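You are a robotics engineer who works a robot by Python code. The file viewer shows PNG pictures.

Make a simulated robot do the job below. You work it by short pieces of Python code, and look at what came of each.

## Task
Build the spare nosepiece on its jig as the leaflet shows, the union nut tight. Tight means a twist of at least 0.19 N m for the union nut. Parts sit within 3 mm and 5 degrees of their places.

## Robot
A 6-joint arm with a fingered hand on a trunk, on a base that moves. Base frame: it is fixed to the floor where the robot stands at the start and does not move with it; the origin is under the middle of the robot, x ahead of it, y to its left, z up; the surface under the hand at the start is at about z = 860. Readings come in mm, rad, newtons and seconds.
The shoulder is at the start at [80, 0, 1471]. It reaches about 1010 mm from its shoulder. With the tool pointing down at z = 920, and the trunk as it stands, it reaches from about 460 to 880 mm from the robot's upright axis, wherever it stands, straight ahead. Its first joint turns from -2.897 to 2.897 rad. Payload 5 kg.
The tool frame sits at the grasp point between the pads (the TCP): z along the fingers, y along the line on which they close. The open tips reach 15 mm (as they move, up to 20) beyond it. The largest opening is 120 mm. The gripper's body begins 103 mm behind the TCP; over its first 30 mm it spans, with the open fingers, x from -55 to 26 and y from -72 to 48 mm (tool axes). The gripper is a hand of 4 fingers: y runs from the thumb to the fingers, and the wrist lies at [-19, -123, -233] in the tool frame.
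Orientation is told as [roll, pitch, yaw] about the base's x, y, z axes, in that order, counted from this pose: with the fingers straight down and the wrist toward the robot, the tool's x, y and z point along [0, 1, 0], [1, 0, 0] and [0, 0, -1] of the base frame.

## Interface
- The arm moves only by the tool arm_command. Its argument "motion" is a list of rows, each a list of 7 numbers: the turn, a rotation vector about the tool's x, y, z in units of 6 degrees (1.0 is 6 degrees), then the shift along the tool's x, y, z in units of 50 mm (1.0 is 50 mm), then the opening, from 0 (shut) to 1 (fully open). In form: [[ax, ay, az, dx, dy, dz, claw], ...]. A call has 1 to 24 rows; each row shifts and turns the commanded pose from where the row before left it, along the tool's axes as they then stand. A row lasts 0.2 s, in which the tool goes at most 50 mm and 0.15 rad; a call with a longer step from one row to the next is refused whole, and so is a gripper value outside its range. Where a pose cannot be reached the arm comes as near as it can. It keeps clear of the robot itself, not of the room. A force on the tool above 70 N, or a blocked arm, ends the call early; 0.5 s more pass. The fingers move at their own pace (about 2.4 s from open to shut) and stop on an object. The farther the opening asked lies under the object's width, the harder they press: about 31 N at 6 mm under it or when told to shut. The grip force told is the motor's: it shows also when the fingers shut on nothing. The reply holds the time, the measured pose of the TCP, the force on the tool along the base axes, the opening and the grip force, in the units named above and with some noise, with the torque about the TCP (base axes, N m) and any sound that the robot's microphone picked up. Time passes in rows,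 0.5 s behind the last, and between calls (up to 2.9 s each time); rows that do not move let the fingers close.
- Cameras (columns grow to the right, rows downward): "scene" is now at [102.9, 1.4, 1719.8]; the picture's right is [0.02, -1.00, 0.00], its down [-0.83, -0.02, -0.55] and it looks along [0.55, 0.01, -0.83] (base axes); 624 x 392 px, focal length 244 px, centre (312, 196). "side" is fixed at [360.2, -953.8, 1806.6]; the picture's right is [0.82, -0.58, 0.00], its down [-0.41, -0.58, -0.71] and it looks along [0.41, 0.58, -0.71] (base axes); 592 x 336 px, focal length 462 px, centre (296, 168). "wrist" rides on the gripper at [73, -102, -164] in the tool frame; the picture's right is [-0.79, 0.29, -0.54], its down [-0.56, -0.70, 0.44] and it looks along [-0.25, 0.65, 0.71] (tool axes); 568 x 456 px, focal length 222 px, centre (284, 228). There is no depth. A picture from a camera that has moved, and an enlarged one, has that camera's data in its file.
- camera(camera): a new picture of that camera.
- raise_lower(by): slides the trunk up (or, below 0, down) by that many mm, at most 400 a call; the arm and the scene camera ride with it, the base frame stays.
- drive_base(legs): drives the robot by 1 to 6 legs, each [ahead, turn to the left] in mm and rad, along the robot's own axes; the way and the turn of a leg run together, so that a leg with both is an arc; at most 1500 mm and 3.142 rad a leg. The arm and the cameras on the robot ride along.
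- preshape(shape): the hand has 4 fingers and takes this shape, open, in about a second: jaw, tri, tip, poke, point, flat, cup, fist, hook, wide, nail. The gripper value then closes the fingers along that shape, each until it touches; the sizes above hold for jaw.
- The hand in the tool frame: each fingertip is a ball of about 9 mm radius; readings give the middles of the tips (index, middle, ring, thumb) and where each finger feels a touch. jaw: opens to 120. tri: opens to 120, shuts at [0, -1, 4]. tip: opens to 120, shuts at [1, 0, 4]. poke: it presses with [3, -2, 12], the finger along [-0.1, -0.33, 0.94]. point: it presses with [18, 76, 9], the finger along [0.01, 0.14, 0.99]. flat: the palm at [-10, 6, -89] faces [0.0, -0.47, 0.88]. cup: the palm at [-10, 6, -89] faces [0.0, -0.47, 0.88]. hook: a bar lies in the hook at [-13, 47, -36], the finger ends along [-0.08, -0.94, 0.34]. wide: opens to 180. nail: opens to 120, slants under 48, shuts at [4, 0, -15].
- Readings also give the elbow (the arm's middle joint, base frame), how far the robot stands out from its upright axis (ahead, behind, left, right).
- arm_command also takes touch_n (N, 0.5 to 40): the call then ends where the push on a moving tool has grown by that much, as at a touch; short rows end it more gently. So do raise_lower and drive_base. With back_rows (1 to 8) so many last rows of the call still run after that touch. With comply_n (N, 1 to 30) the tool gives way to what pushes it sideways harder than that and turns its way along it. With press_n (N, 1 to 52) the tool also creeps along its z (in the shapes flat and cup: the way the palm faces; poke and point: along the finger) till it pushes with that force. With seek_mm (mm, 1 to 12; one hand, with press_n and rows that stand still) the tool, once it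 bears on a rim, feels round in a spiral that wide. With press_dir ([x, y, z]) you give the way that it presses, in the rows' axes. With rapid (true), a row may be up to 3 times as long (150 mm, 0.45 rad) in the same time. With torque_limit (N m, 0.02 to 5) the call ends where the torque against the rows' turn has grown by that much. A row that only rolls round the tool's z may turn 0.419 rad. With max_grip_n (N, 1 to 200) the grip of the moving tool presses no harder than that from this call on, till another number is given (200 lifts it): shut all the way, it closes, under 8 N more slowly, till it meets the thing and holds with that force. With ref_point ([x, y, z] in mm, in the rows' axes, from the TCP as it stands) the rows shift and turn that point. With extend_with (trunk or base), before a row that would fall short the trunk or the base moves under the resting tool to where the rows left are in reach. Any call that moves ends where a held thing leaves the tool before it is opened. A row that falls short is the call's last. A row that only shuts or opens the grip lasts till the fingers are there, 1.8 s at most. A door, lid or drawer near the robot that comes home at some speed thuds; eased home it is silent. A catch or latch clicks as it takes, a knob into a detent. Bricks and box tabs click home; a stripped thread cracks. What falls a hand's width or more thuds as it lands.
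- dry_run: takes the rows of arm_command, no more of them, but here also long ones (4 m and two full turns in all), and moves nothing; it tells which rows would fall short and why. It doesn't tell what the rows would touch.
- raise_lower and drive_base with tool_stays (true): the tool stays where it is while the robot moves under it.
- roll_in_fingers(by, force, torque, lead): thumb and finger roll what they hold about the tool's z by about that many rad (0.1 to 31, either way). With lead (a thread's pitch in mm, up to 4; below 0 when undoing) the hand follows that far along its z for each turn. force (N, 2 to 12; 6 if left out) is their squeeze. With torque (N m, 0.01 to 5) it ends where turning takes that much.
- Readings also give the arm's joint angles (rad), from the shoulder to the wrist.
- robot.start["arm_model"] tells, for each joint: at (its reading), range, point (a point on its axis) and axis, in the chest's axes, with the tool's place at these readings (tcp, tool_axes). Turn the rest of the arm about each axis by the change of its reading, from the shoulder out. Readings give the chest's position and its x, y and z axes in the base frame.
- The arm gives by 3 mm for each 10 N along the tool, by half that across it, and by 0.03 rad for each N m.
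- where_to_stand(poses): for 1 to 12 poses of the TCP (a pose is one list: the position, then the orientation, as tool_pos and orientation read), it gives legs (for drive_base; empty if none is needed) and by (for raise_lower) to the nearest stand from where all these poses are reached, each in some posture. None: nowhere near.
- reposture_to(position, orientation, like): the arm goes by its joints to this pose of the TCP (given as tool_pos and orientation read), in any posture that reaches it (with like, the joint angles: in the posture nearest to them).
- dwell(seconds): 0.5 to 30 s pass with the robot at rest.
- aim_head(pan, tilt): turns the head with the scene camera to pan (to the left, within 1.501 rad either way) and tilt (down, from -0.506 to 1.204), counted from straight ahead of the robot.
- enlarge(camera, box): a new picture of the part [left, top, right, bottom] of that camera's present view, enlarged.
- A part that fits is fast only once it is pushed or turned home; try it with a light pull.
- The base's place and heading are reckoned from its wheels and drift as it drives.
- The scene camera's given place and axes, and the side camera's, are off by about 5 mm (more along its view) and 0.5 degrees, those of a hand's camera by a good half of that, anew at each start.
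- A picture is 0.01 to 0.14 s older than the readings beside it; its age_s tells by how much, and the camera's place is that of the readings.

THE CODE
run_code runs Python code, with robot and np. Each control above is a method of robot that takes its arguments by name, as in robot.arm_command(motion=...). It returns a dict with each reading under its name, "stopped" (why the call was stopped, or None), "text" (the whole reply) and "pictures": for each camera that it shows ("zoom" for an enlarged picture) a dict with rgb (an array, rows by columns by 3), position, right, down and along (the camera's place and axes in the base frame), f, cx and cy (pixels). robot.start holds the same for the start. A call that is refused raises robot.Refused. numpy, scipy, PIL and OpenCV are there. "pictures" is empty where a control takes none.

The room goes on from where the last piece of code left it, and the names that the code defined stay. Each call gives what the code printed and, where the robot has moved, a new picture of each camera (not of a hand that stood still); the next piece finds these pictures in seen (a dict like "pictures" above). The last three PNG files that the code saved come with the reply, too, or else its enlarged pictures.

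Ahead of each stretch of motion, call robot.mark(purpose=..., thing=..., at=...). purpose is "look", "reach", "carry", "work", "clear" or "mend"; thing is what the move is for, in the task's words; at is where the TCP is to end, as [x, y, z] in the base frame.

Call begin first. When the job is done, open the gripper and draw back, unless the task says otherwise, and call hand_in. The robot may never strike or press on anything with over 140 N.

Request:
begin()

```text
The code runs in /workdir/runs/start0.
t: 0.0
tool_pos: [651.5, 293.4, 1134.2]
orientation: [0.0, 0.0, 0.001]
contact_force: [-0.6, -0.1, 0.3]
moment: [-0.02, 0.02, 0.03]
finger_gap: 119.5
grasp_force: 0.1
shape: jaw
fingertips: [[7.9, 68.2, 3.7], [-14.1, 69.1, 5.1], [-35.6, 68.2, 0.5], [0.1, -68.8, 2.8]]
joint angles: [-0.548, 0.588, 0.0, 1.768, -0.325, -1.775, 0.386]
elbow: [299.0, 136.1, 1152.0]
trunk travel left (down, up): [-750.0, 90.0]
robot x, y, heading: [-2.9, -0.3, 0.002]
stands out: [744.0, 296.0, 384.0, 338.0]
chest position: [0.0, 0.0, 1471.1]
chest axes: [[1.0, 0.0, -0.0001], [0.0, 1.0, -0.0001], [0.0001, 0.0001, 1.0]]
head pan, tilt: [0.017, 0.983]
at 0 s; pictures: scene, wrist, side
```

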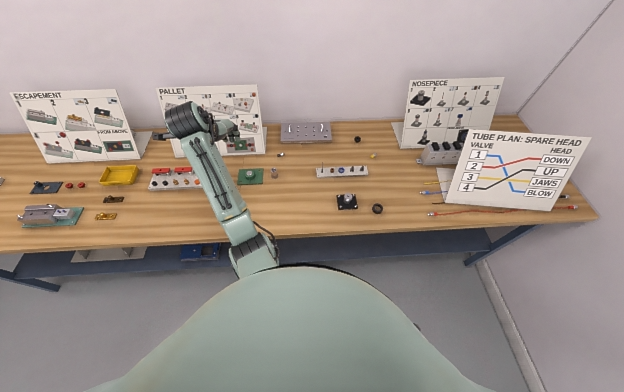

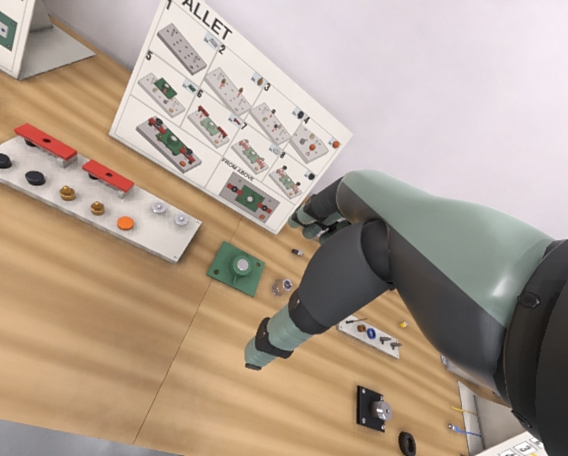

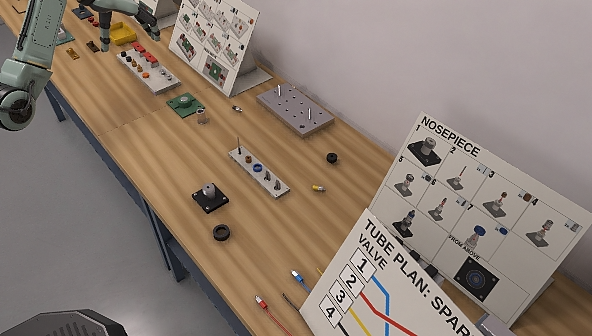

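```python
from PIL import Image
import cv2
def sv(p,name,scale=1):
    im=Image.fromarray(p['rgb'])
    if scale!=1: im=im.resize((int(im.width*scale),int(im.height*scale)),Image.LANCZOS)
    im.save(name)
def zoom(cam,box,name=None):
    r=robot.enlarge(camera=cam,box=box)
    p=r['pictures']['zoom']
    if name: sv(p,name)
    return p
z1=zoom('side',[385,105,592,325],'a.png')
z2=zoom('scene',[400,72,508,160],'b.png')
z3=zoom('side',[180,130,340,250],'c.png')
print(z1['rgb'].shape,z2['rgb'].shape,z3['rgb'].shape)
print({k:v for k,v in z3.items() if k!='rgb'})
print(robot.start.keys()); print(robot.start['arm_model'])
```

```text
(336, 592, 3) (392, 624, 3) (336, 592, 3)
{'position': array([ 360.2, -953.8, 1806.6]), 'right': array([ 0.8171, -0.5765,  0.    ]), 'down': array([-0.4076, -0.5777, -0.7072]), 'along': array([ 0.4077,  0.5779, -0.707 ]), 'f': 1292.4, 'cx': 396.8, 'cy': 106.4, 'age_s': 0.037}
dict_keys(['stopped', 'text', 't', 'tool_pos', 'orientation', 'contact_force', 'moment', 'finger_gap', 'grasp_force', 'shape', 'fingertips', 'joint angles', 'elbow', 'trunk travel left (down, up)', 'robot x, y, heading', 'stands out', 'chest position', 'chest axes', 'head pan, tilt', 'pictures', 'arm_model'])
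{'at': [-0.54716, 0.58887, 0.0, 1.76872, -0.32498, -1.77483, 0.38502], 'range': [[-2.86234, 2.86234], [-1.15192, 2.16421], [0.0, 0.0], [0.03491, 2.56563], [-2.86234, 2.86234], [-2.00713, 2.00713], [-3.00197, 3.00197]], 'point': [[79.8, -0.2, 105.1], [79.9, -0.1, 0.1], [137.8, 35.2, -101.5], [300.5, 134.3, -316.9], [389.5, 188.5, -267.3], [528.8, 273.4, -103.6], [570.9, 273.4, -159.5]], 'axis': [[0.0001, 0.0001, -1.0], [0.5203, -0.854, 0.0], [0.0, 0.0, 0.0], [0.5203, -0.854, 0.0], [0.6029, 0.3673, 0.7082], [0.2999, -0.9269, 0.2254], [0.6017, 0.0005, -0.7987]], 'slides': [False, False, False, False, False, False, False], 'tcp': [651.7, 292.9, -336.6], 'tool_axes': [[0.0001, 1.0, 0.0006], [1.0, -0.0001, -0.0001], [-0.0001, 0.0006, -1.0]]}
at 0 s; pictures: a.png, b.png, c.png
```

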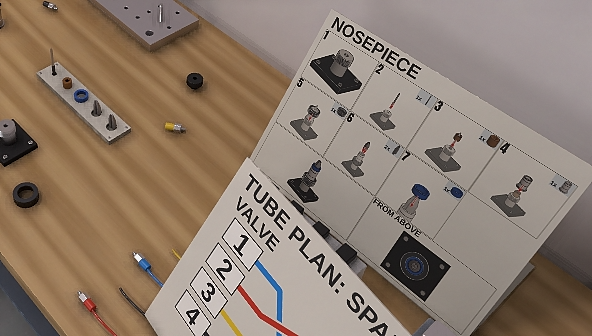

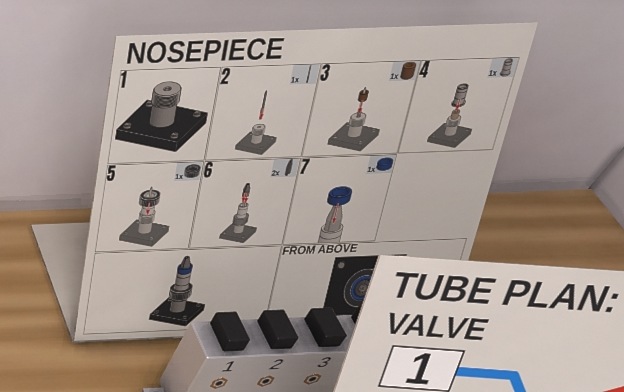

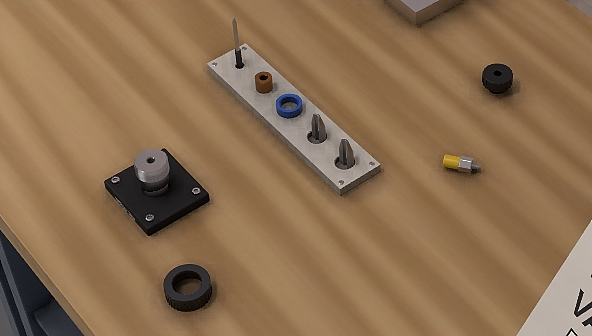

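```python
def mosaic(ims,cols,name):
    h=max(i.shape[0] for i in ims); w=max(i.shape[1] for i in ims)
    rows=(len(ims)+cols-1)//cols
    M=np.zeros((h*rows,w*cols,3),np.uint8)
    for k,i in enumerate(ims):
        r,c=divmod(k,cols); M[r*h:r*h+i.shape[0],c*w:c*w+i.shape[1]]=i
    Image.fromarray(M).save(name)
def up(a,s): return cv2.resize(a,None,fx=s,fy=s,interpolation=cv2.INTER_CUBIC)
B=[[405,125,475,175],[465,150,535,215],[515,185,585,250],[385,165,455,220],[445,210,515,260],[375,205,445,250],[440,240,520,310],[415,190,485,240]]
ims=[zoom('side',b)['rgb'] for b in B]
mosaic(ims[:4],2,'a.png'); mosaic(ims[4:],2,'b.png')
ims=[zoom('scene',b)['rgb'] for b in [[405,82,455,112],[450,82,502,112],[402,105,452,135],[402,125,472,152]]]
mosaic(ims,2,'c.png')
```

```text
at 0 s; pictures: a.png, b.png, c.png
```

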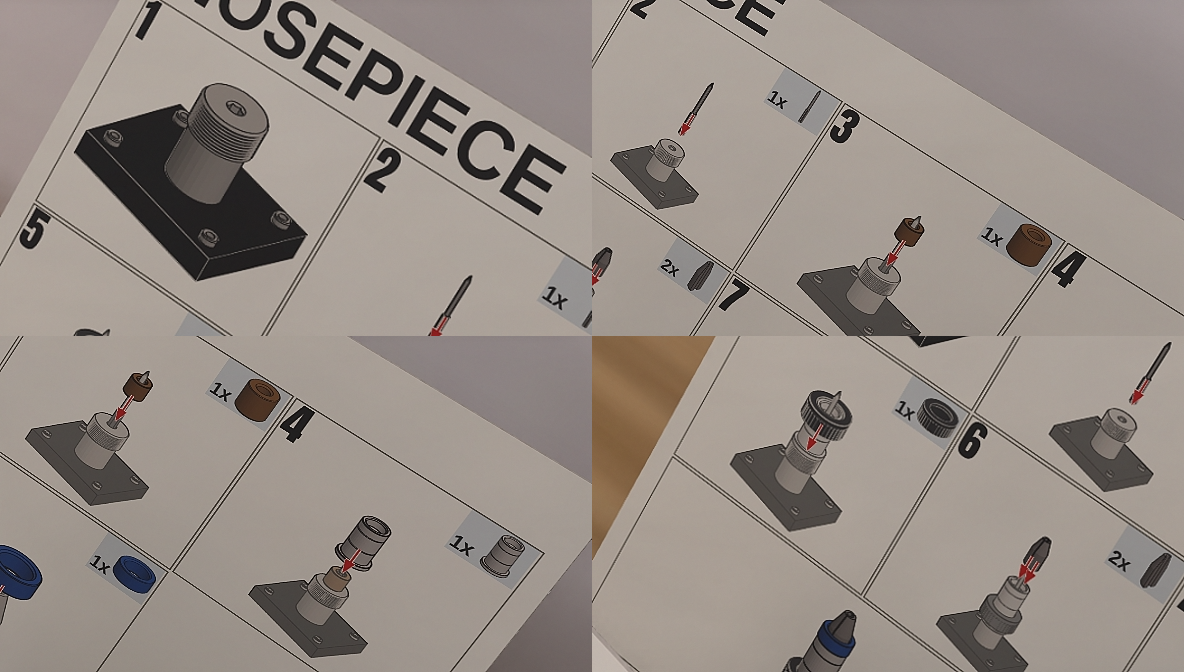

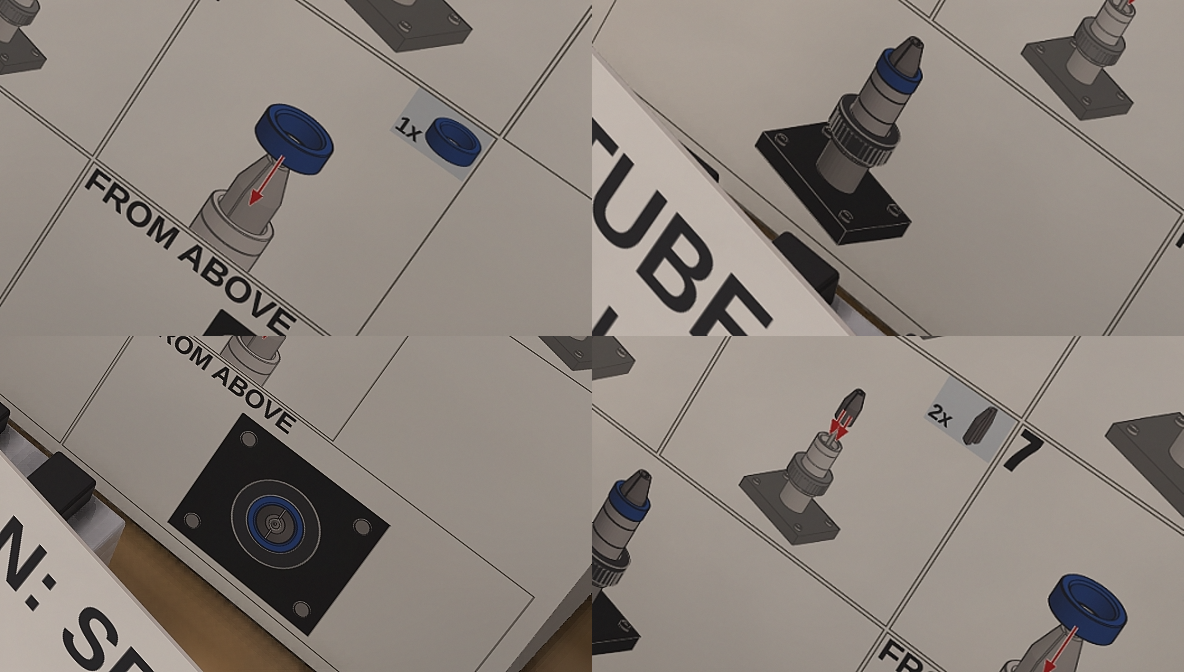

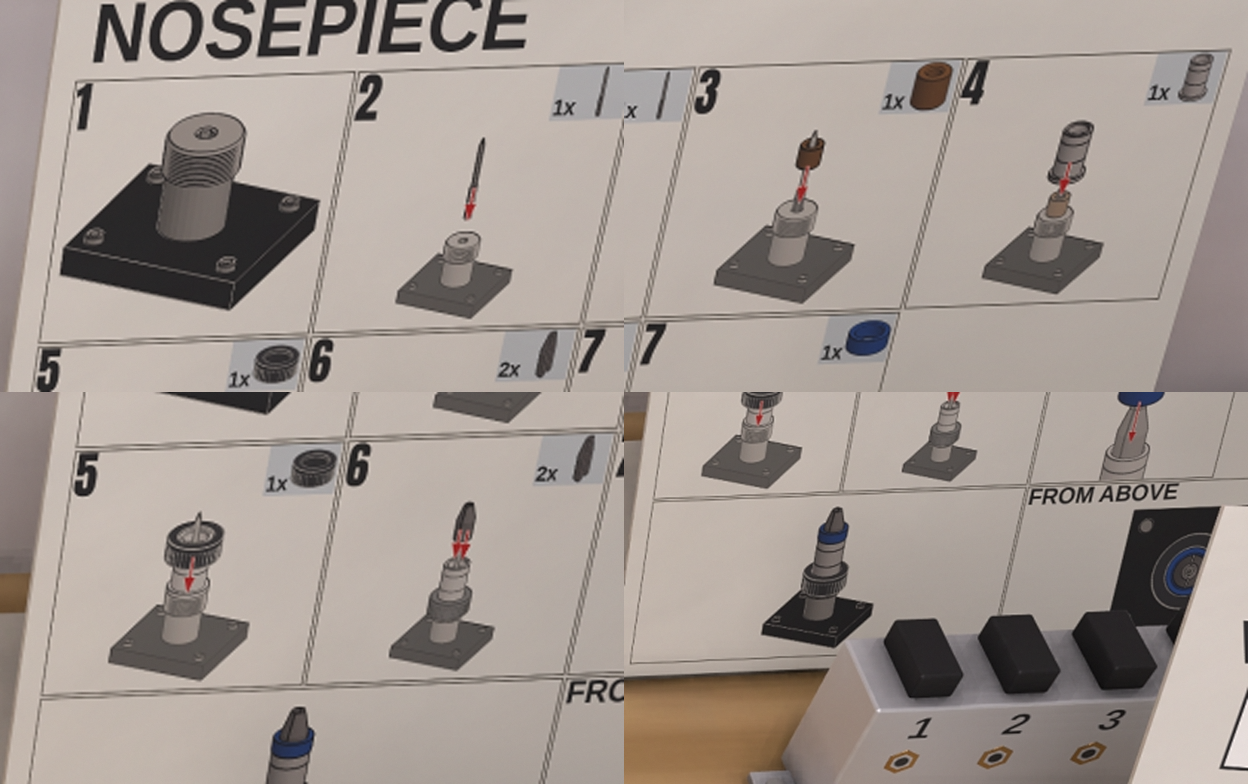

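```python
B=[[225,133,265,173],[250,160,295,200],[188,178,233,218],[205,218,240,248],[183,95,223,130],[300,145,345,200]]
Z=[zoom('side',b) for b in B]
print([ (z['f'],z['cx'],z['cy']) for z in Z])
mosaic([z['rgb'] for z in Z],2,'a.png')
B=[[312,160,345,182],[340,160,373,182],[330,188,365,214],[364,198,392,218],[260,162,290,184],[268,130,385,165]]
Z2=[zoom('scene',b) for b in B]
print([ (z['f'],z['cx'],z['cy']) for z in Z2])
mosaic([z['rgb'] for z in Z2],2,'b.png')
B=[[335,305,410,365],[350,380,425,456],[260,265,310,305],[380,310,430,350]]
Z3=[zoom('wrist',b) for b in B]
mosaic([z['rgb'] for z in Z3],2,'c.png')
```

```text
[(3877.2, 724.4, 294.0), (3877.2, 493.4, 67.2), (3877.2, 1014.2, -84.0), (5169.7, 1119.2, -560.0), (4431.1, 1188.8, 700.8), (2819.8, 134.1, 140.5)]
[(3897.2, 48.0, 596.0), (3897.2, -400.0, 596.0), (3672.4, -223.2, 120.6), (3897.2, -744.0, 4.0), (3897.2, 904.0, 564.0), (1299.1, 234.7, 454.7)]
at 0 s; pictures: a.png, b.png, c.png
```

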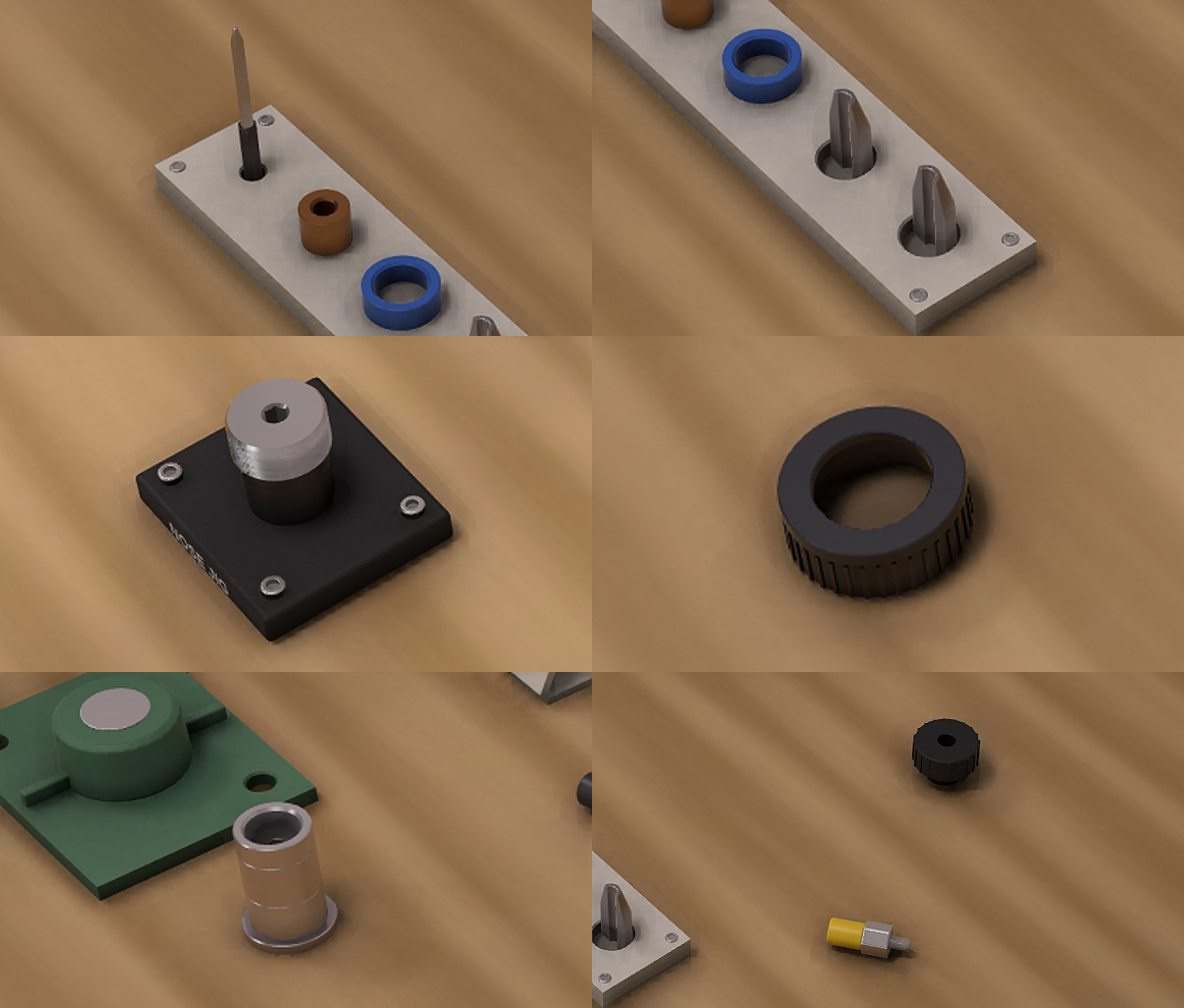

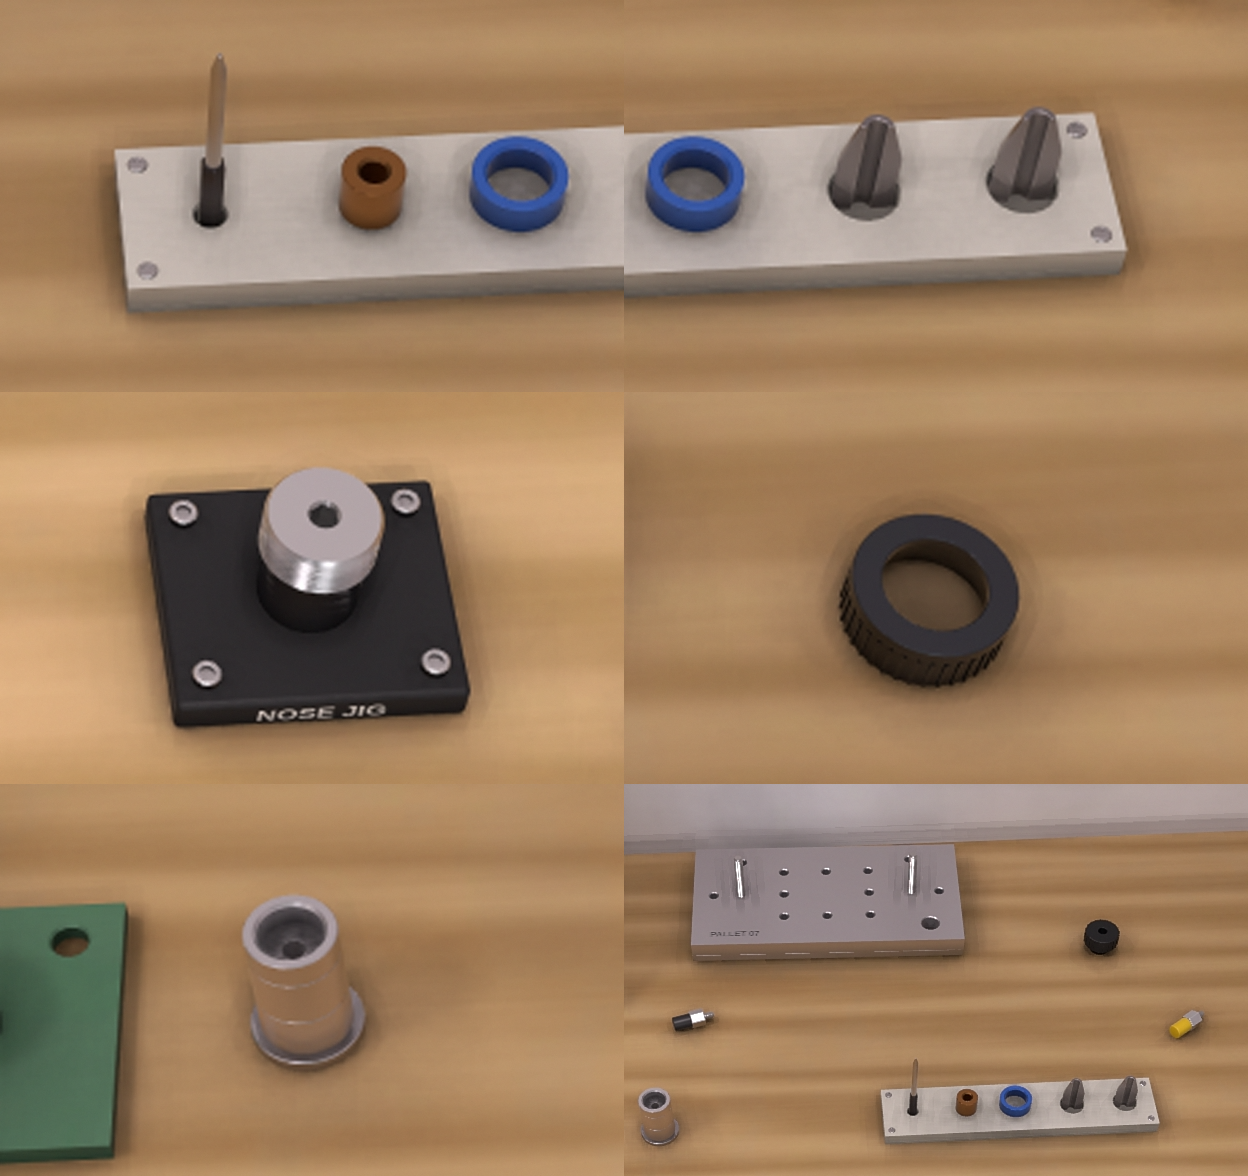

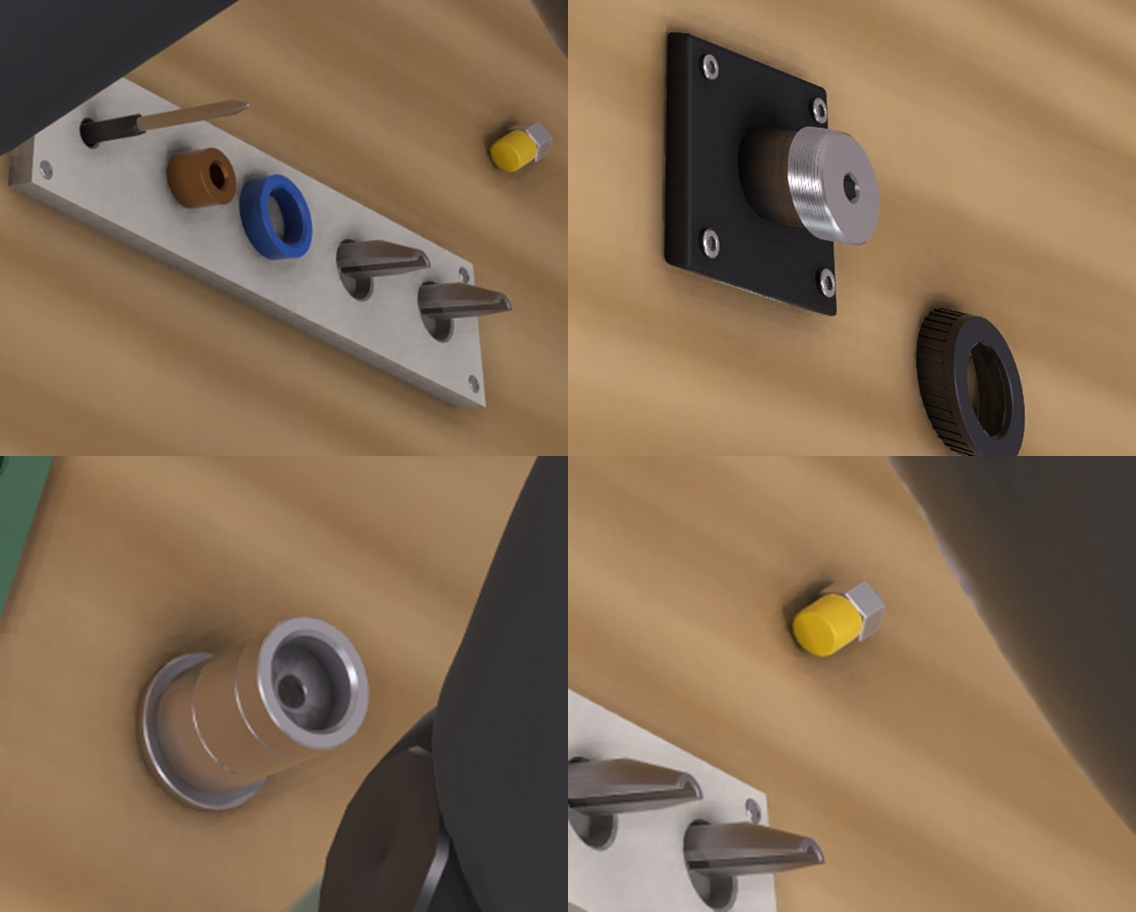

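```python
B=[[450,256,502,302],[388,208,428,242],[420,192,460,226],[440,162,480,196],[388,168,428,202],[462,222,502,256]]
ims=[up(zoom('side',b)['rgb'][:,100:500],1.5) for b in B]
mosaic(ims,3,'a.png')
B=[[408,138,436,150],[428,106,452,130],[448,106,472,130],[432,84,456,104]]
B=[[418,124,446,150],[428,106,452,128],[448,106,472,128],[432,84,456,104],[452,84,476,104],[470,82,494,104]]
ims=[up(zoom('scene',b)['rgb'][:,110:510],1.3) for b in B]
mosaic(ims,3,'b.png')
```

```text
at 0 s; pictures: a.png, b.png
```

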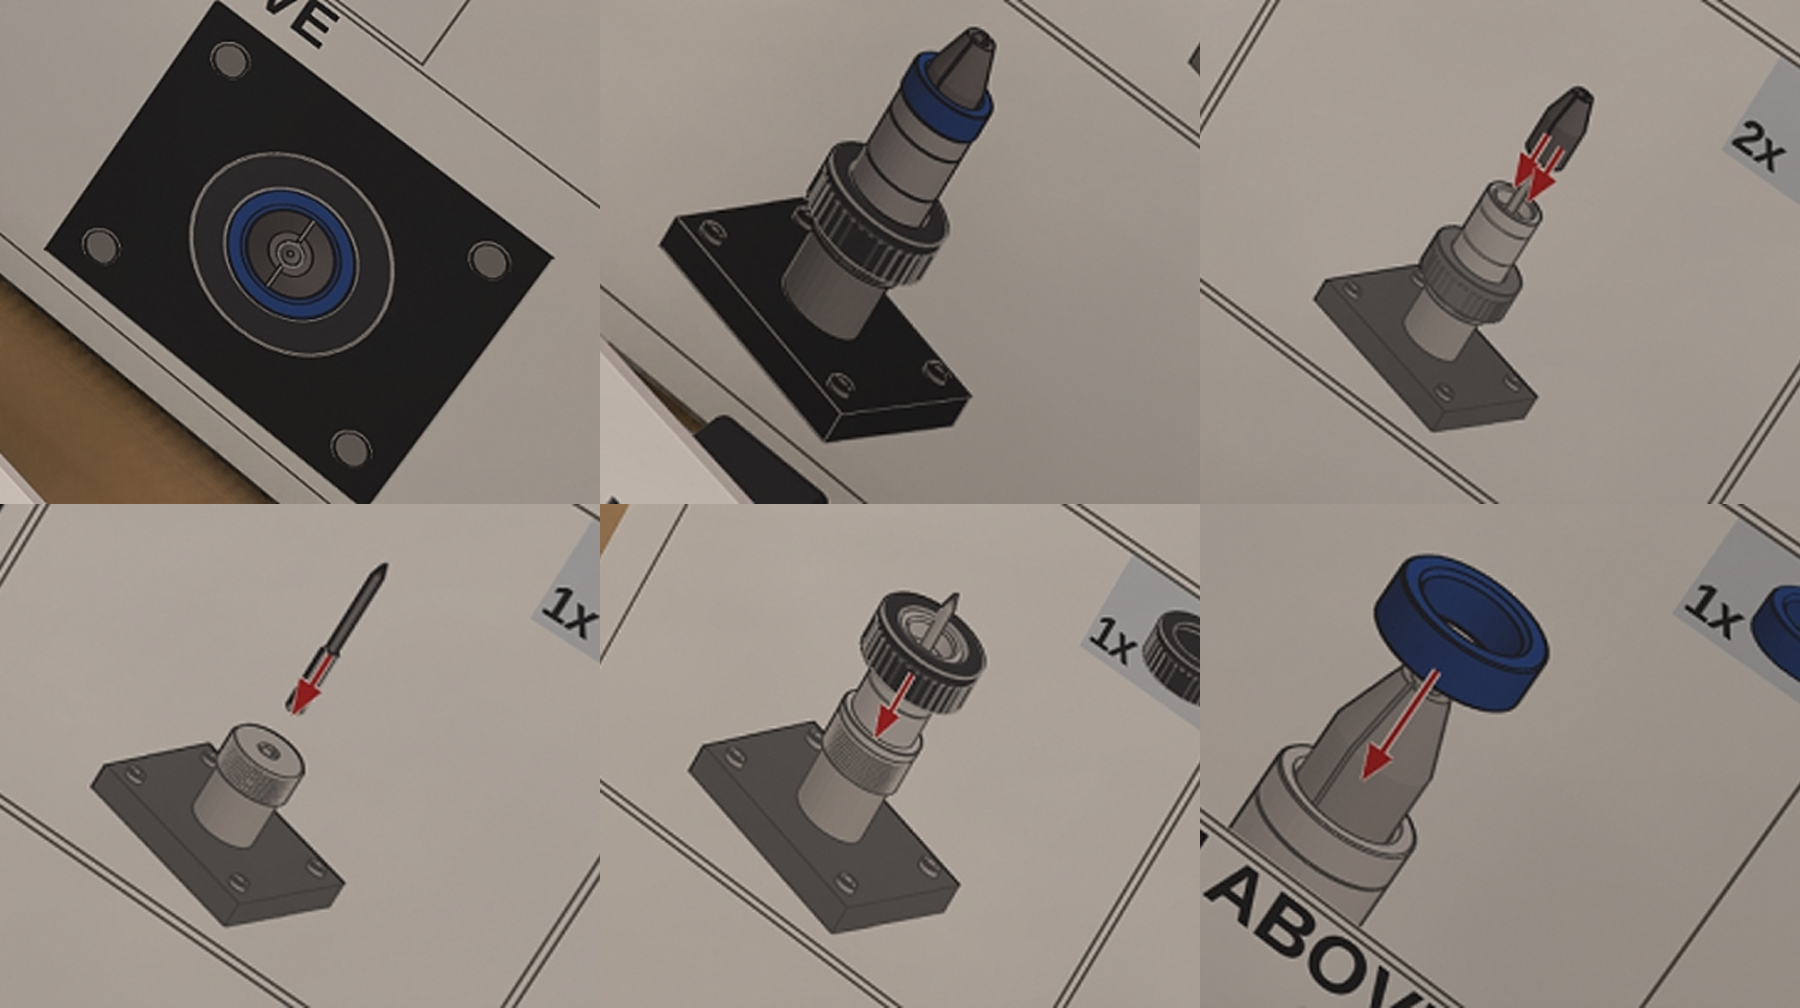

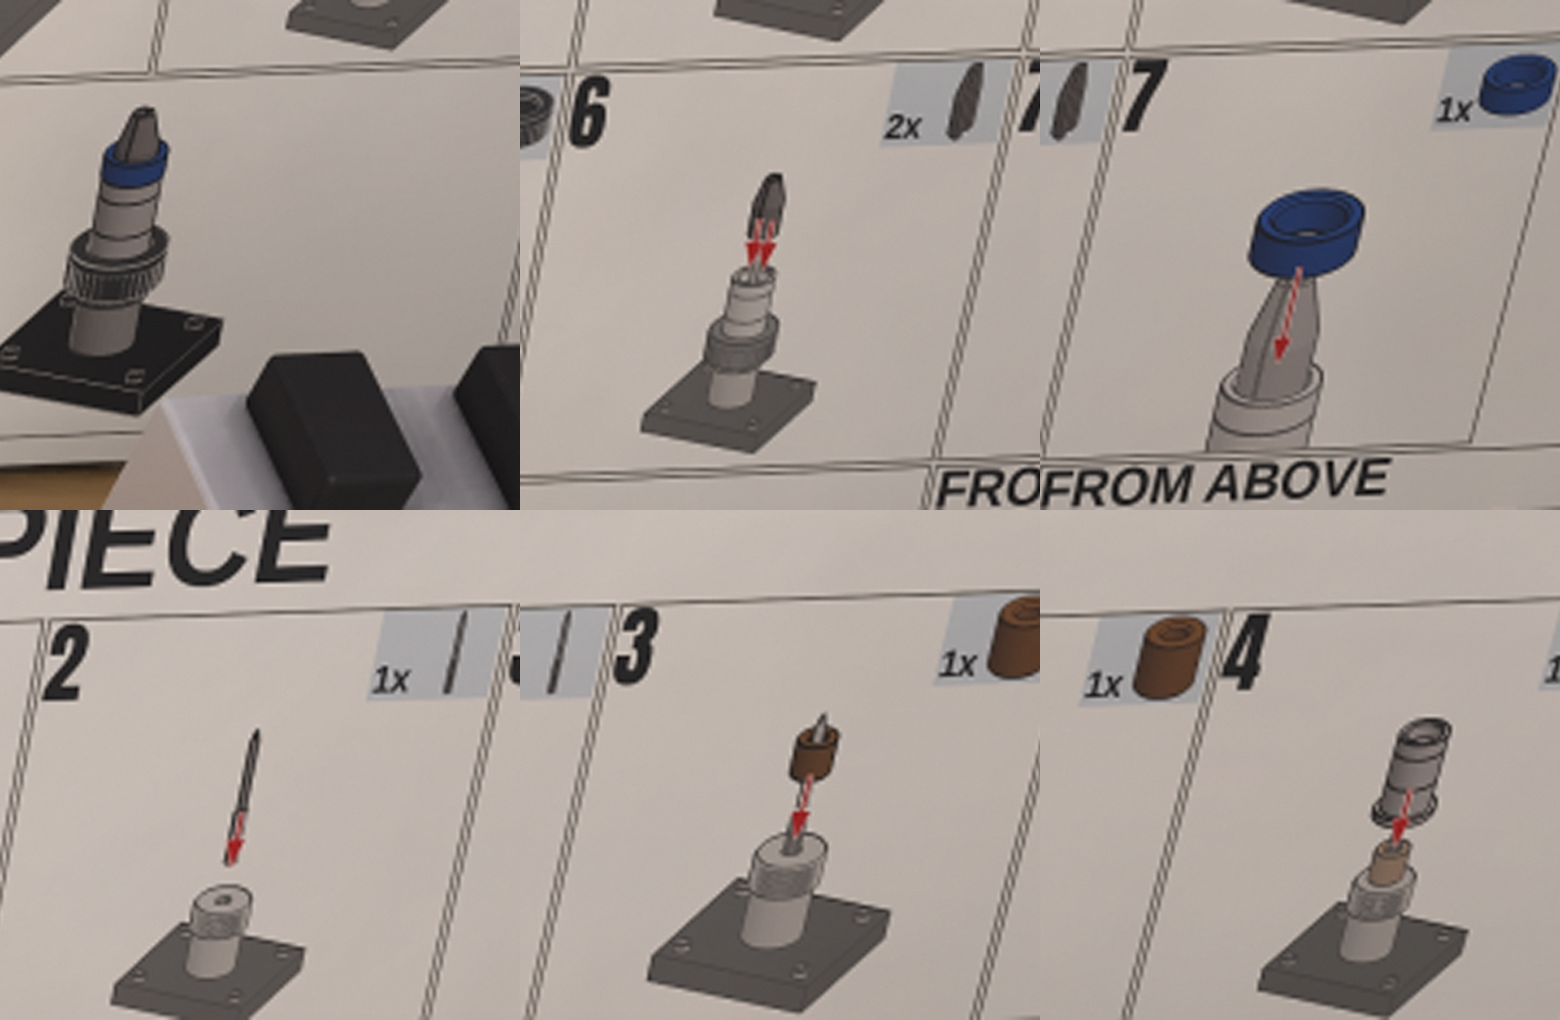

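```python
from scipy.spatial.transform import Rotation as Rot
from scipy.optimize import least_squares
np.set_printoptions(precision=2,suppress=True,linewidth=150)
def camR(p): 
    M=np.array([p['right'],p['down'],p['along']],float).T
    u,s,vt=np.linalg.svd(M); return u@vt
def proj(p,X,c=None):
    R=camR(p); o=np.array(p['position'],float)
    if c is not None:
        o=o+R@c[:3]; R=R@Rot.from_rotvec(c[3:]).as_matrix()
    q=(np.asarray(X,float)-o)@R
    return np.stack([p['cx']+p['f']*q[...,0]/q[...,2],p['cy']+p['f']*q[...,1]/q[...,2]],-1)
def ray(p,uv,c=None):
    R=camR(p); o=np.array(p['position'],float)
    if c is not None:
        o=o+R@c[:3]; R=R@Rot.from_rotvec(c[3:]).as_matrix()
    d=R@np.array([(uv[0]-p['cx'])/p['f'],(uv[1]-p['cy'])/p['f'],1]); return o,d/np.linalg.norm(d)
def onz(p,uv,z,c=None):
    o,d=ray(p,uv,c); return o+d*(z-o[2])/d[2]
obs=[]
def ob(cam,p,off,**k):
    for n,uv in k.items(): obs.append((cam,p,n,np.array(uv,float)-off))
ob('side',Z[0],(0,0),tNL=(177,166),tFL=(265,120),btip=(236,28),bhole=(252,172),brown=(324,207),blue=(401,280))
ob('side',Z[1],(592,0),tFR=(1010,239),tNR=(918,295),p1=(845,158),p2=(929,235))
ob('side',Z[2],(0,336),jNL=(169,471),jFR=(412,505),jNR=(272,585),hole=(275,413))
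ob('side',Z[3],(592,336),nut=(872,481))
ob('side',Z[4],(0,672),sleeve=(272,826),gh=(260,783))
ob('side',Z[5],(592,672),knob=(946,740))
ob('scene',Z2[0],(0,0),tFL=(137,164),tNL=(147,270),btip=(220,54),bhole=(210,215),brown=(373,171),blue=(519,176))
ob('scene',Z2[1],(624,0),tFR=(1076,130),tNR=(1101,234),p1=(864,190),p2=(1022,183))
ob('scene',Z2[2],(0,392),jFL=(183,512),jFR=(405,501),jNL=(206,673),jNR=(435,661),hole=(324,514))
ob('scene',Z2[3],(624,392),nut=(935,584))
ob('scene',Z2[4],(0,784),sleeve=(290,932),gh=(70,941))
ob('scene',Z2[5],(624,784),knob=(1102,931))
ob('wrist',Z3[0],(0,0),tNL=(46,170),tFR=(464,274),tNR=(474,384),btip=(249,105),brown=(218,175),blue=(287,214))
ob('wrist',Z3[1],(568,0),jNL=(710,67),jFL=(820,110),jNR=(711,243),jFR=(827,283),hole=(852,187),nut=(989,390))
ob('wrist',Z3[2],(0,456),sleeve=(313,682))
names=sorted(set(o[2] for o in obs)); cams=['scene','side','wrist']
def res(x):
    C={c:x[6*i:6*i+6] for i,c in enumerate(cams)}; P=x[18:].reshape(-1,3)
    r=[(proj(p,P[names.index(n)],C[c])-uv)/1.0 for c,p,n,uv in obs]
    for c in cams:
        s=0.55 if c=='wrist' else 1
        r.append(C[c][:3]/(np.array([3,3,5])*s)); r.append(C[c][3:]/(0.005*s))
    g=lambda n:P[names.index(n)]
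    r.append(np.array([g('tNL')[2]-g('tNR')[2],g('tFL')[2]-g('tFR')[2],g('tNL')[2]-g('tFL')[2],g('jNL')[2]-g('jFR')[2],g('jNR')[2]-g('jFL')[2]])/0.2)
    return np.concatenate(r)
x0=np.concatenate([np.zeros(18),np.tile([700,-100,880],len(names))])
s=least_squares(res,x0,x_scale='jac')
CC={c:s.x[6*i:6*i+6] for i,c in enumerate(cams)}; PT=dict(zip(names,s.x[18:].reshape(-1,3)))
for c in cams: print(c,CC[c][:3],np.degrees(CC[c][3:]))
for n in names: print(n,PT[n])
print(np.sqrt(np.mean(s.fun[:2*len(obs)]**2)))
```

```text
scene [22.52 -5.4  28.86] [-1.79 -0.17  0.7 ]
side [-19.03  -6.83  15.43] [-2.2   0.93  2.09]
wrist [-0.25 -1.31 -3.82] [-1.53 -3.17 -0.55]
bhole [795.95 -52.2  823.05]
blue [ 803.42 -137.84  833.28]
brown [799.52 -96.81 839.09]
btip [798.02 -52.85 892.16]
gh [816.55 234.77 806.76]
hole [ 637.43 -153.34  876.12]
jFL [ 656.19 -132.36  840.18]
jFR [ 646.01 -187.02  842.69]
jNL [ 626.75 -118.67  836.77]
jNR [ 616.18 -176.18  833.14]
knob [1004.43 -230.6   824.25]
nut [ 602.16 -272.86  843.73]
p1 [ 802.72 -186.97  825.43]
p2 [ 805.34 -231.69  825.25]
sleeve [786.45 163.73 846.33]
tFL [814.07 -31.99 823.06]
tFR [ 827.96 -248.29  822.72]
tNL [775.58 -34.18 823.54]
tNR [ 789.13 -251.16  823.94]
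22.812855059546607
at 0 s; pictures: none, as the robot has not moved
```

```python
for (c,p,n,uv),r in zip(obs,s.fun[:2*len(obs)].reshape(-1,2)): print(c,n,r, onz(p,uv,870))
print([(z['f'],z['cx'],z['cy']) for z in Z3])
for k,p in robot.start['pictures'].items(): print(k,{a:b for a,b in p.items() if a!='rgb'})
```

```text
side tNL [-1.23  2.3 ] [779.13 -24.49 870.  ]
side tFL [-1.05 -1.23] [816.77 -21.58 870.  ]
side btip [1.05 0.86] [833.46  27.8  870.  ]
side bhole [-0.24  0.47] [799.22 -42.45 870.  ]
side brown [1.38 0.66] [810.74 -72.44 870.  ]
side blue [1.61 2.36] [ 813.59 -118.79  870.  ]
side tFR [ 5.09 -2.69] [ 834.3  -239.01  870.  ]
side tNR [6.65 0.21] [ 796.21 -242.09  870.  ]
side p1 [ 0.7  -1.36] [ 810.   -177.03  870.  ]
side p2 [ 0.88 -1.69] [ 813.63 -222.25  870.  ]
side jNL [ 39.37 -26.62] [ 619.2  -112.54  870.  ]
side jFR [-46.69  29.23] [ 676.3 -170.7  870. ]
side jNR [-1.47 -7.62] [ 624.04 -174.73  870.  ]
side hole [-3.11  1.51] [ 659.09 -109.51  870.  ]
side nut [ 1.91 -1.59] [ 616.05 -262.9   870.  ]
side sleeve [-5.73  7.05] [796.87 207.54 870.  ]
side gh [ 0.64 -1.42] [804.42 231.5  870.  ]
side knob [ 0.23 -0.51] [1015.44 -208.99  870.  ]
scene tFL [ 0.99 -0.36] [817.04 -11.02 870.  ]
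scene tNL [-0.79  1.61] [778.89 -14.   870.  ]
scene btip [-0.96 -3.9 ] [858.73 -34.78 870.  ]
scene bhole [-0.11 -0.4 ] [798.85 -31.59 870.  ]
scene brown [-1.58 -1.51] [815.68 -77.74 870.  ]
scene blue [-2.81 -4.36] [ 814.6  -118.91  870.  ]
scene tFR [-4.57 -2.64] [ 833.55 -228.25  870.  ]
scene tNR [-3.93 -0.5 ] [ 795.64 -231.31  870.  ]
scene p1 [0.33 1.24] [ 810.35 -166.26  870.  ]
scene p2 [0.42 1.57] [ 813.71 -211.    870.  ]
scene jFL [46.33  9.22] [ 671.88 -101.46  870.  ]
scene jFR [28.19 47.78] [ 676.69 -163.5   870.  ]
scene jNL [-22.38 -53.11] [ 619.63 -105.41  870.  ]
scene jNR [-37.64   0.21] [ 624.55 -167.61  870.  ]
scene hole [ 2.03 -3.82] [ 671.92 -140.64  870.  ]
scene nut [ 0.77 -0.99] [ 617.1  -257.39  870.  ]
scene sleeve [-3.8   8.86] [807.58 187.3  870.  ]
scene gh [0.33 1.23] [803.18 248.92 870.  ]
scene knob [0.27 1.02] [1019.1  -209.43  870.  ]
wrist tNL [ 2.52 -3.28] [779.95 -26.26 870.  ]
wrist tFR [0.56 9.74] [ 835.23 -239.01  870.  ]
wrist tNR [-3.33  6.87] [ 797.17 -242.17  870.  ]
wrist btip [-2.47  4.17] [ 845.91 -119.19  870.  ]
wrist brown [-0.38  2.5 ] [ 813.6 -105.2  870. ]
wrist blue [-1.35  4.92] [ 815.36 -140.84  870.  ]
wrist jNL [-13.3   98.95] [ 672.95 -116.12  870.  ]
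wrist jFL [-83.37 -19.49] [ 678.14 -178.22  870.  ]
wrist jNR [81.61 10.15] [ 621.09 -120.58  870.  ]
wrist jFR [   9.59 -107.85] [ 625.82 -182.    870.  ]
wrist hole [-3.07  0.16] [ 658.72 -196.65  870.  ]
wrist nut [-3.82  4.21] [ 617.61 -274.27  870.  ]
wrist sleeve [ 8.84 -9.12] [801.09 152.01 870.  ]
[(1677.6, -386.2, -582.3), (1329.1, -337.0, -912.0), (2516.4, 272.6, -419.5), (2516.4, -1090.6, -930.7)]
scene {'position': array([ 102.9,    1.4, 1719.8]), 'right': array([ 0.02, -1.  ,  0.  ]), 'down': array([-0.83, -0.02, -0.55]), 'along': array([ 0.55,  0.01, -0.83]), 'f': 243.6, 'cx': 312.0, 'cy': 196.0, 'age_s': 0.046}
wrist {'position': array([ 551.3,  366.3, 1299.2]), 'right': array([ 0.29, -0.79,  0.54]), 'down': array([-0.7 , -0.56, -0.44]), 'along': array([ 0.65, -0.25, -0.71]), 'f': 221.5, 'cx': 284.0, 'cy': 228.0, 'age_s': 0.05}
side {'position': array([ 360.2, -953.8, 1806.6]), 'right': array([ 0.82, -0.58,  0.  ]), 'down': array([-0.41, -0.58, -0.71]), 'along': array([ 0.41,  0.58, -0.71]), 'f': 461.6, 'cx': 296.0, 'cy': 168.0, 'age_s': 0.037}
at 0 s; pictures: none, as the robot has not moved
```

```python
m={'jNL':'jFL','jFL':'jFR','jNR':'jNL','jFR':'jNR'}
obs=[(c,p,(m.get(n,n) if c=='wrist' else n),uv) for c,p,n,uv in obs]
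s=least_squares(res,x0,x_scale='jac')
CC={c:s.x[6*i:6*i+6] for i,c in enumerate(cams)}; PT=dict(zip(names,s.x[18:].reshape(-1,3)))
for c in cams: print(c,CC[c][:3],np.degrees(CC[c][3:]))
for n in names: print(n,PT[n])
print(np.sqrt(np.mean(s.fun[:2*len(obs)]**2)))
for (c,p,n,uv),r in zip(obs,s.fun[:2*len(obs)].reshape(-1,2)):
    if abs(r).max()>1: print(c,n,r)
```

```text
scene [ 5.01 -1.89  2.9 ] [-0.07  0.41 -0.06]
side [-0.24  0.12  1.96] [-0.01  0.03 -0.01]
wrist [-1.21 -0.33 -2.45] [-0.02  0.12  0.03]
bhole [799.1  -44.1  870.67]
blue [ 807.76 -129.72  880.53]
brown [802.98 -88.66 886.26]
btip [799.22 -44.1  937.61]
gh [807.32 236.6  864.89]
hole [ 646.97 -145.86  909.49]
jFL [ 670.51 -113.02  873.84]
jFR [ 675.41 -174.74  873.93]
jNL [ 618.65 -116.88  873.94]
jNR [ 623.5  -178.67  873.84]
knob [1006.72 -219.35  882.25]
nut [ 614.97 -267.63  875.8 ]
p1 [ 809.98 -178.5   871.29]
p2 [ 813.76 -223.3   870.91]
sleeve [782.5  167.51 900.9 ]
tFL [816.69 -23.6  870.96]
tFR [ 833.97 -240.4   870.94]
tNL [778.86 -26.47 870.95]
tNR [ 795.96 -243.43  870.95]
0.5425755243918309
side blue [-1.14  2.34]
side p1 [ 0.57 -1.04]
scene blue [-0.5  -2.87]
at 0 s; pictures: none, as the robot has not moved
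```

```python
SZ={'scene':(624,392),'side':(592,336),'wrist':(568,456)}
def zat(cam,X,mm,n=1,base=None):
    """zoom about 3D point X, box height about mm millimetres; n pictures averaged"""
    p=base if base is not None else zoom(cam,[0,0,*SZ[cam]])
    uv=proj(p,X,CC.get(cam)); d=(np.array(X)-p['position'])@np.array(p['along'])
    W,H=SZ[cam]; h=max(mm*p['f']/d/2,3); w=h*W/H
    b=[uv[0]-w,uv[1]-h,uv[0]+w,uv[1]+h]
    b=[int(max(0,np.floor(b[0]))),int(max(0,np.floor(b[1]))),int(min(W,np.ceil(b[2]))),int(min(H,np.ceil(b[3])))]
    ps=[zoom(cam,b) for _ in range(n)]
    q=dict(ps[-1]); q['rgb']=np.mean([a['rgb'] for a in ps],0).astype(np.uint8); q['cam']=cam
    return q
def crop(p,X,mm,out=500,gamma=1.0,c='auto'):
    """square upscaled crop about X, as a camera dict"""
    cc=CC.get(p['cam']) if isinstance(c,str) else c
    uv=proj(p,X,cc); d=(np.array(X)-p['position'])@np.array(p['along'])
    s=out/(mm*p['f']/d)
    M=np.array([[s,0,out/2-s*uv[0]],[0,s,out/2-s*uv[1]]])
    Mp=M.copy(); Mp[:,2]+=0.5*s-0.5
    im=cv2.warpAffine(p['rgb'],Mp,(out,out),flags=cv2.INTER_CUBIC)
    if gamma!=1: im=(255*(im/255.)**gamma).astype(np.uint8)
    q=dict(p); q['rgb']=im; q['f']=p['f']*s; q['cx']=p['cx']*s+M[0,2]; q['cy']=p['cy']*s+M[1,2]
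    return q
ims=[]
for X,mm,g in [(PT['hole'],20,1),(PT['bhole']+[0,0,10],30,.5),(PT['p1']+[0,0,12],45,.8)]:
    for c in cams:
        ims.append(crop(zat(c,X,mm*1.5,n=3),X,mm,gamma=g)['rgb'])
mosaic(ims,3,'a.png')
```

```text
at 0 s; pictures: a.png
```

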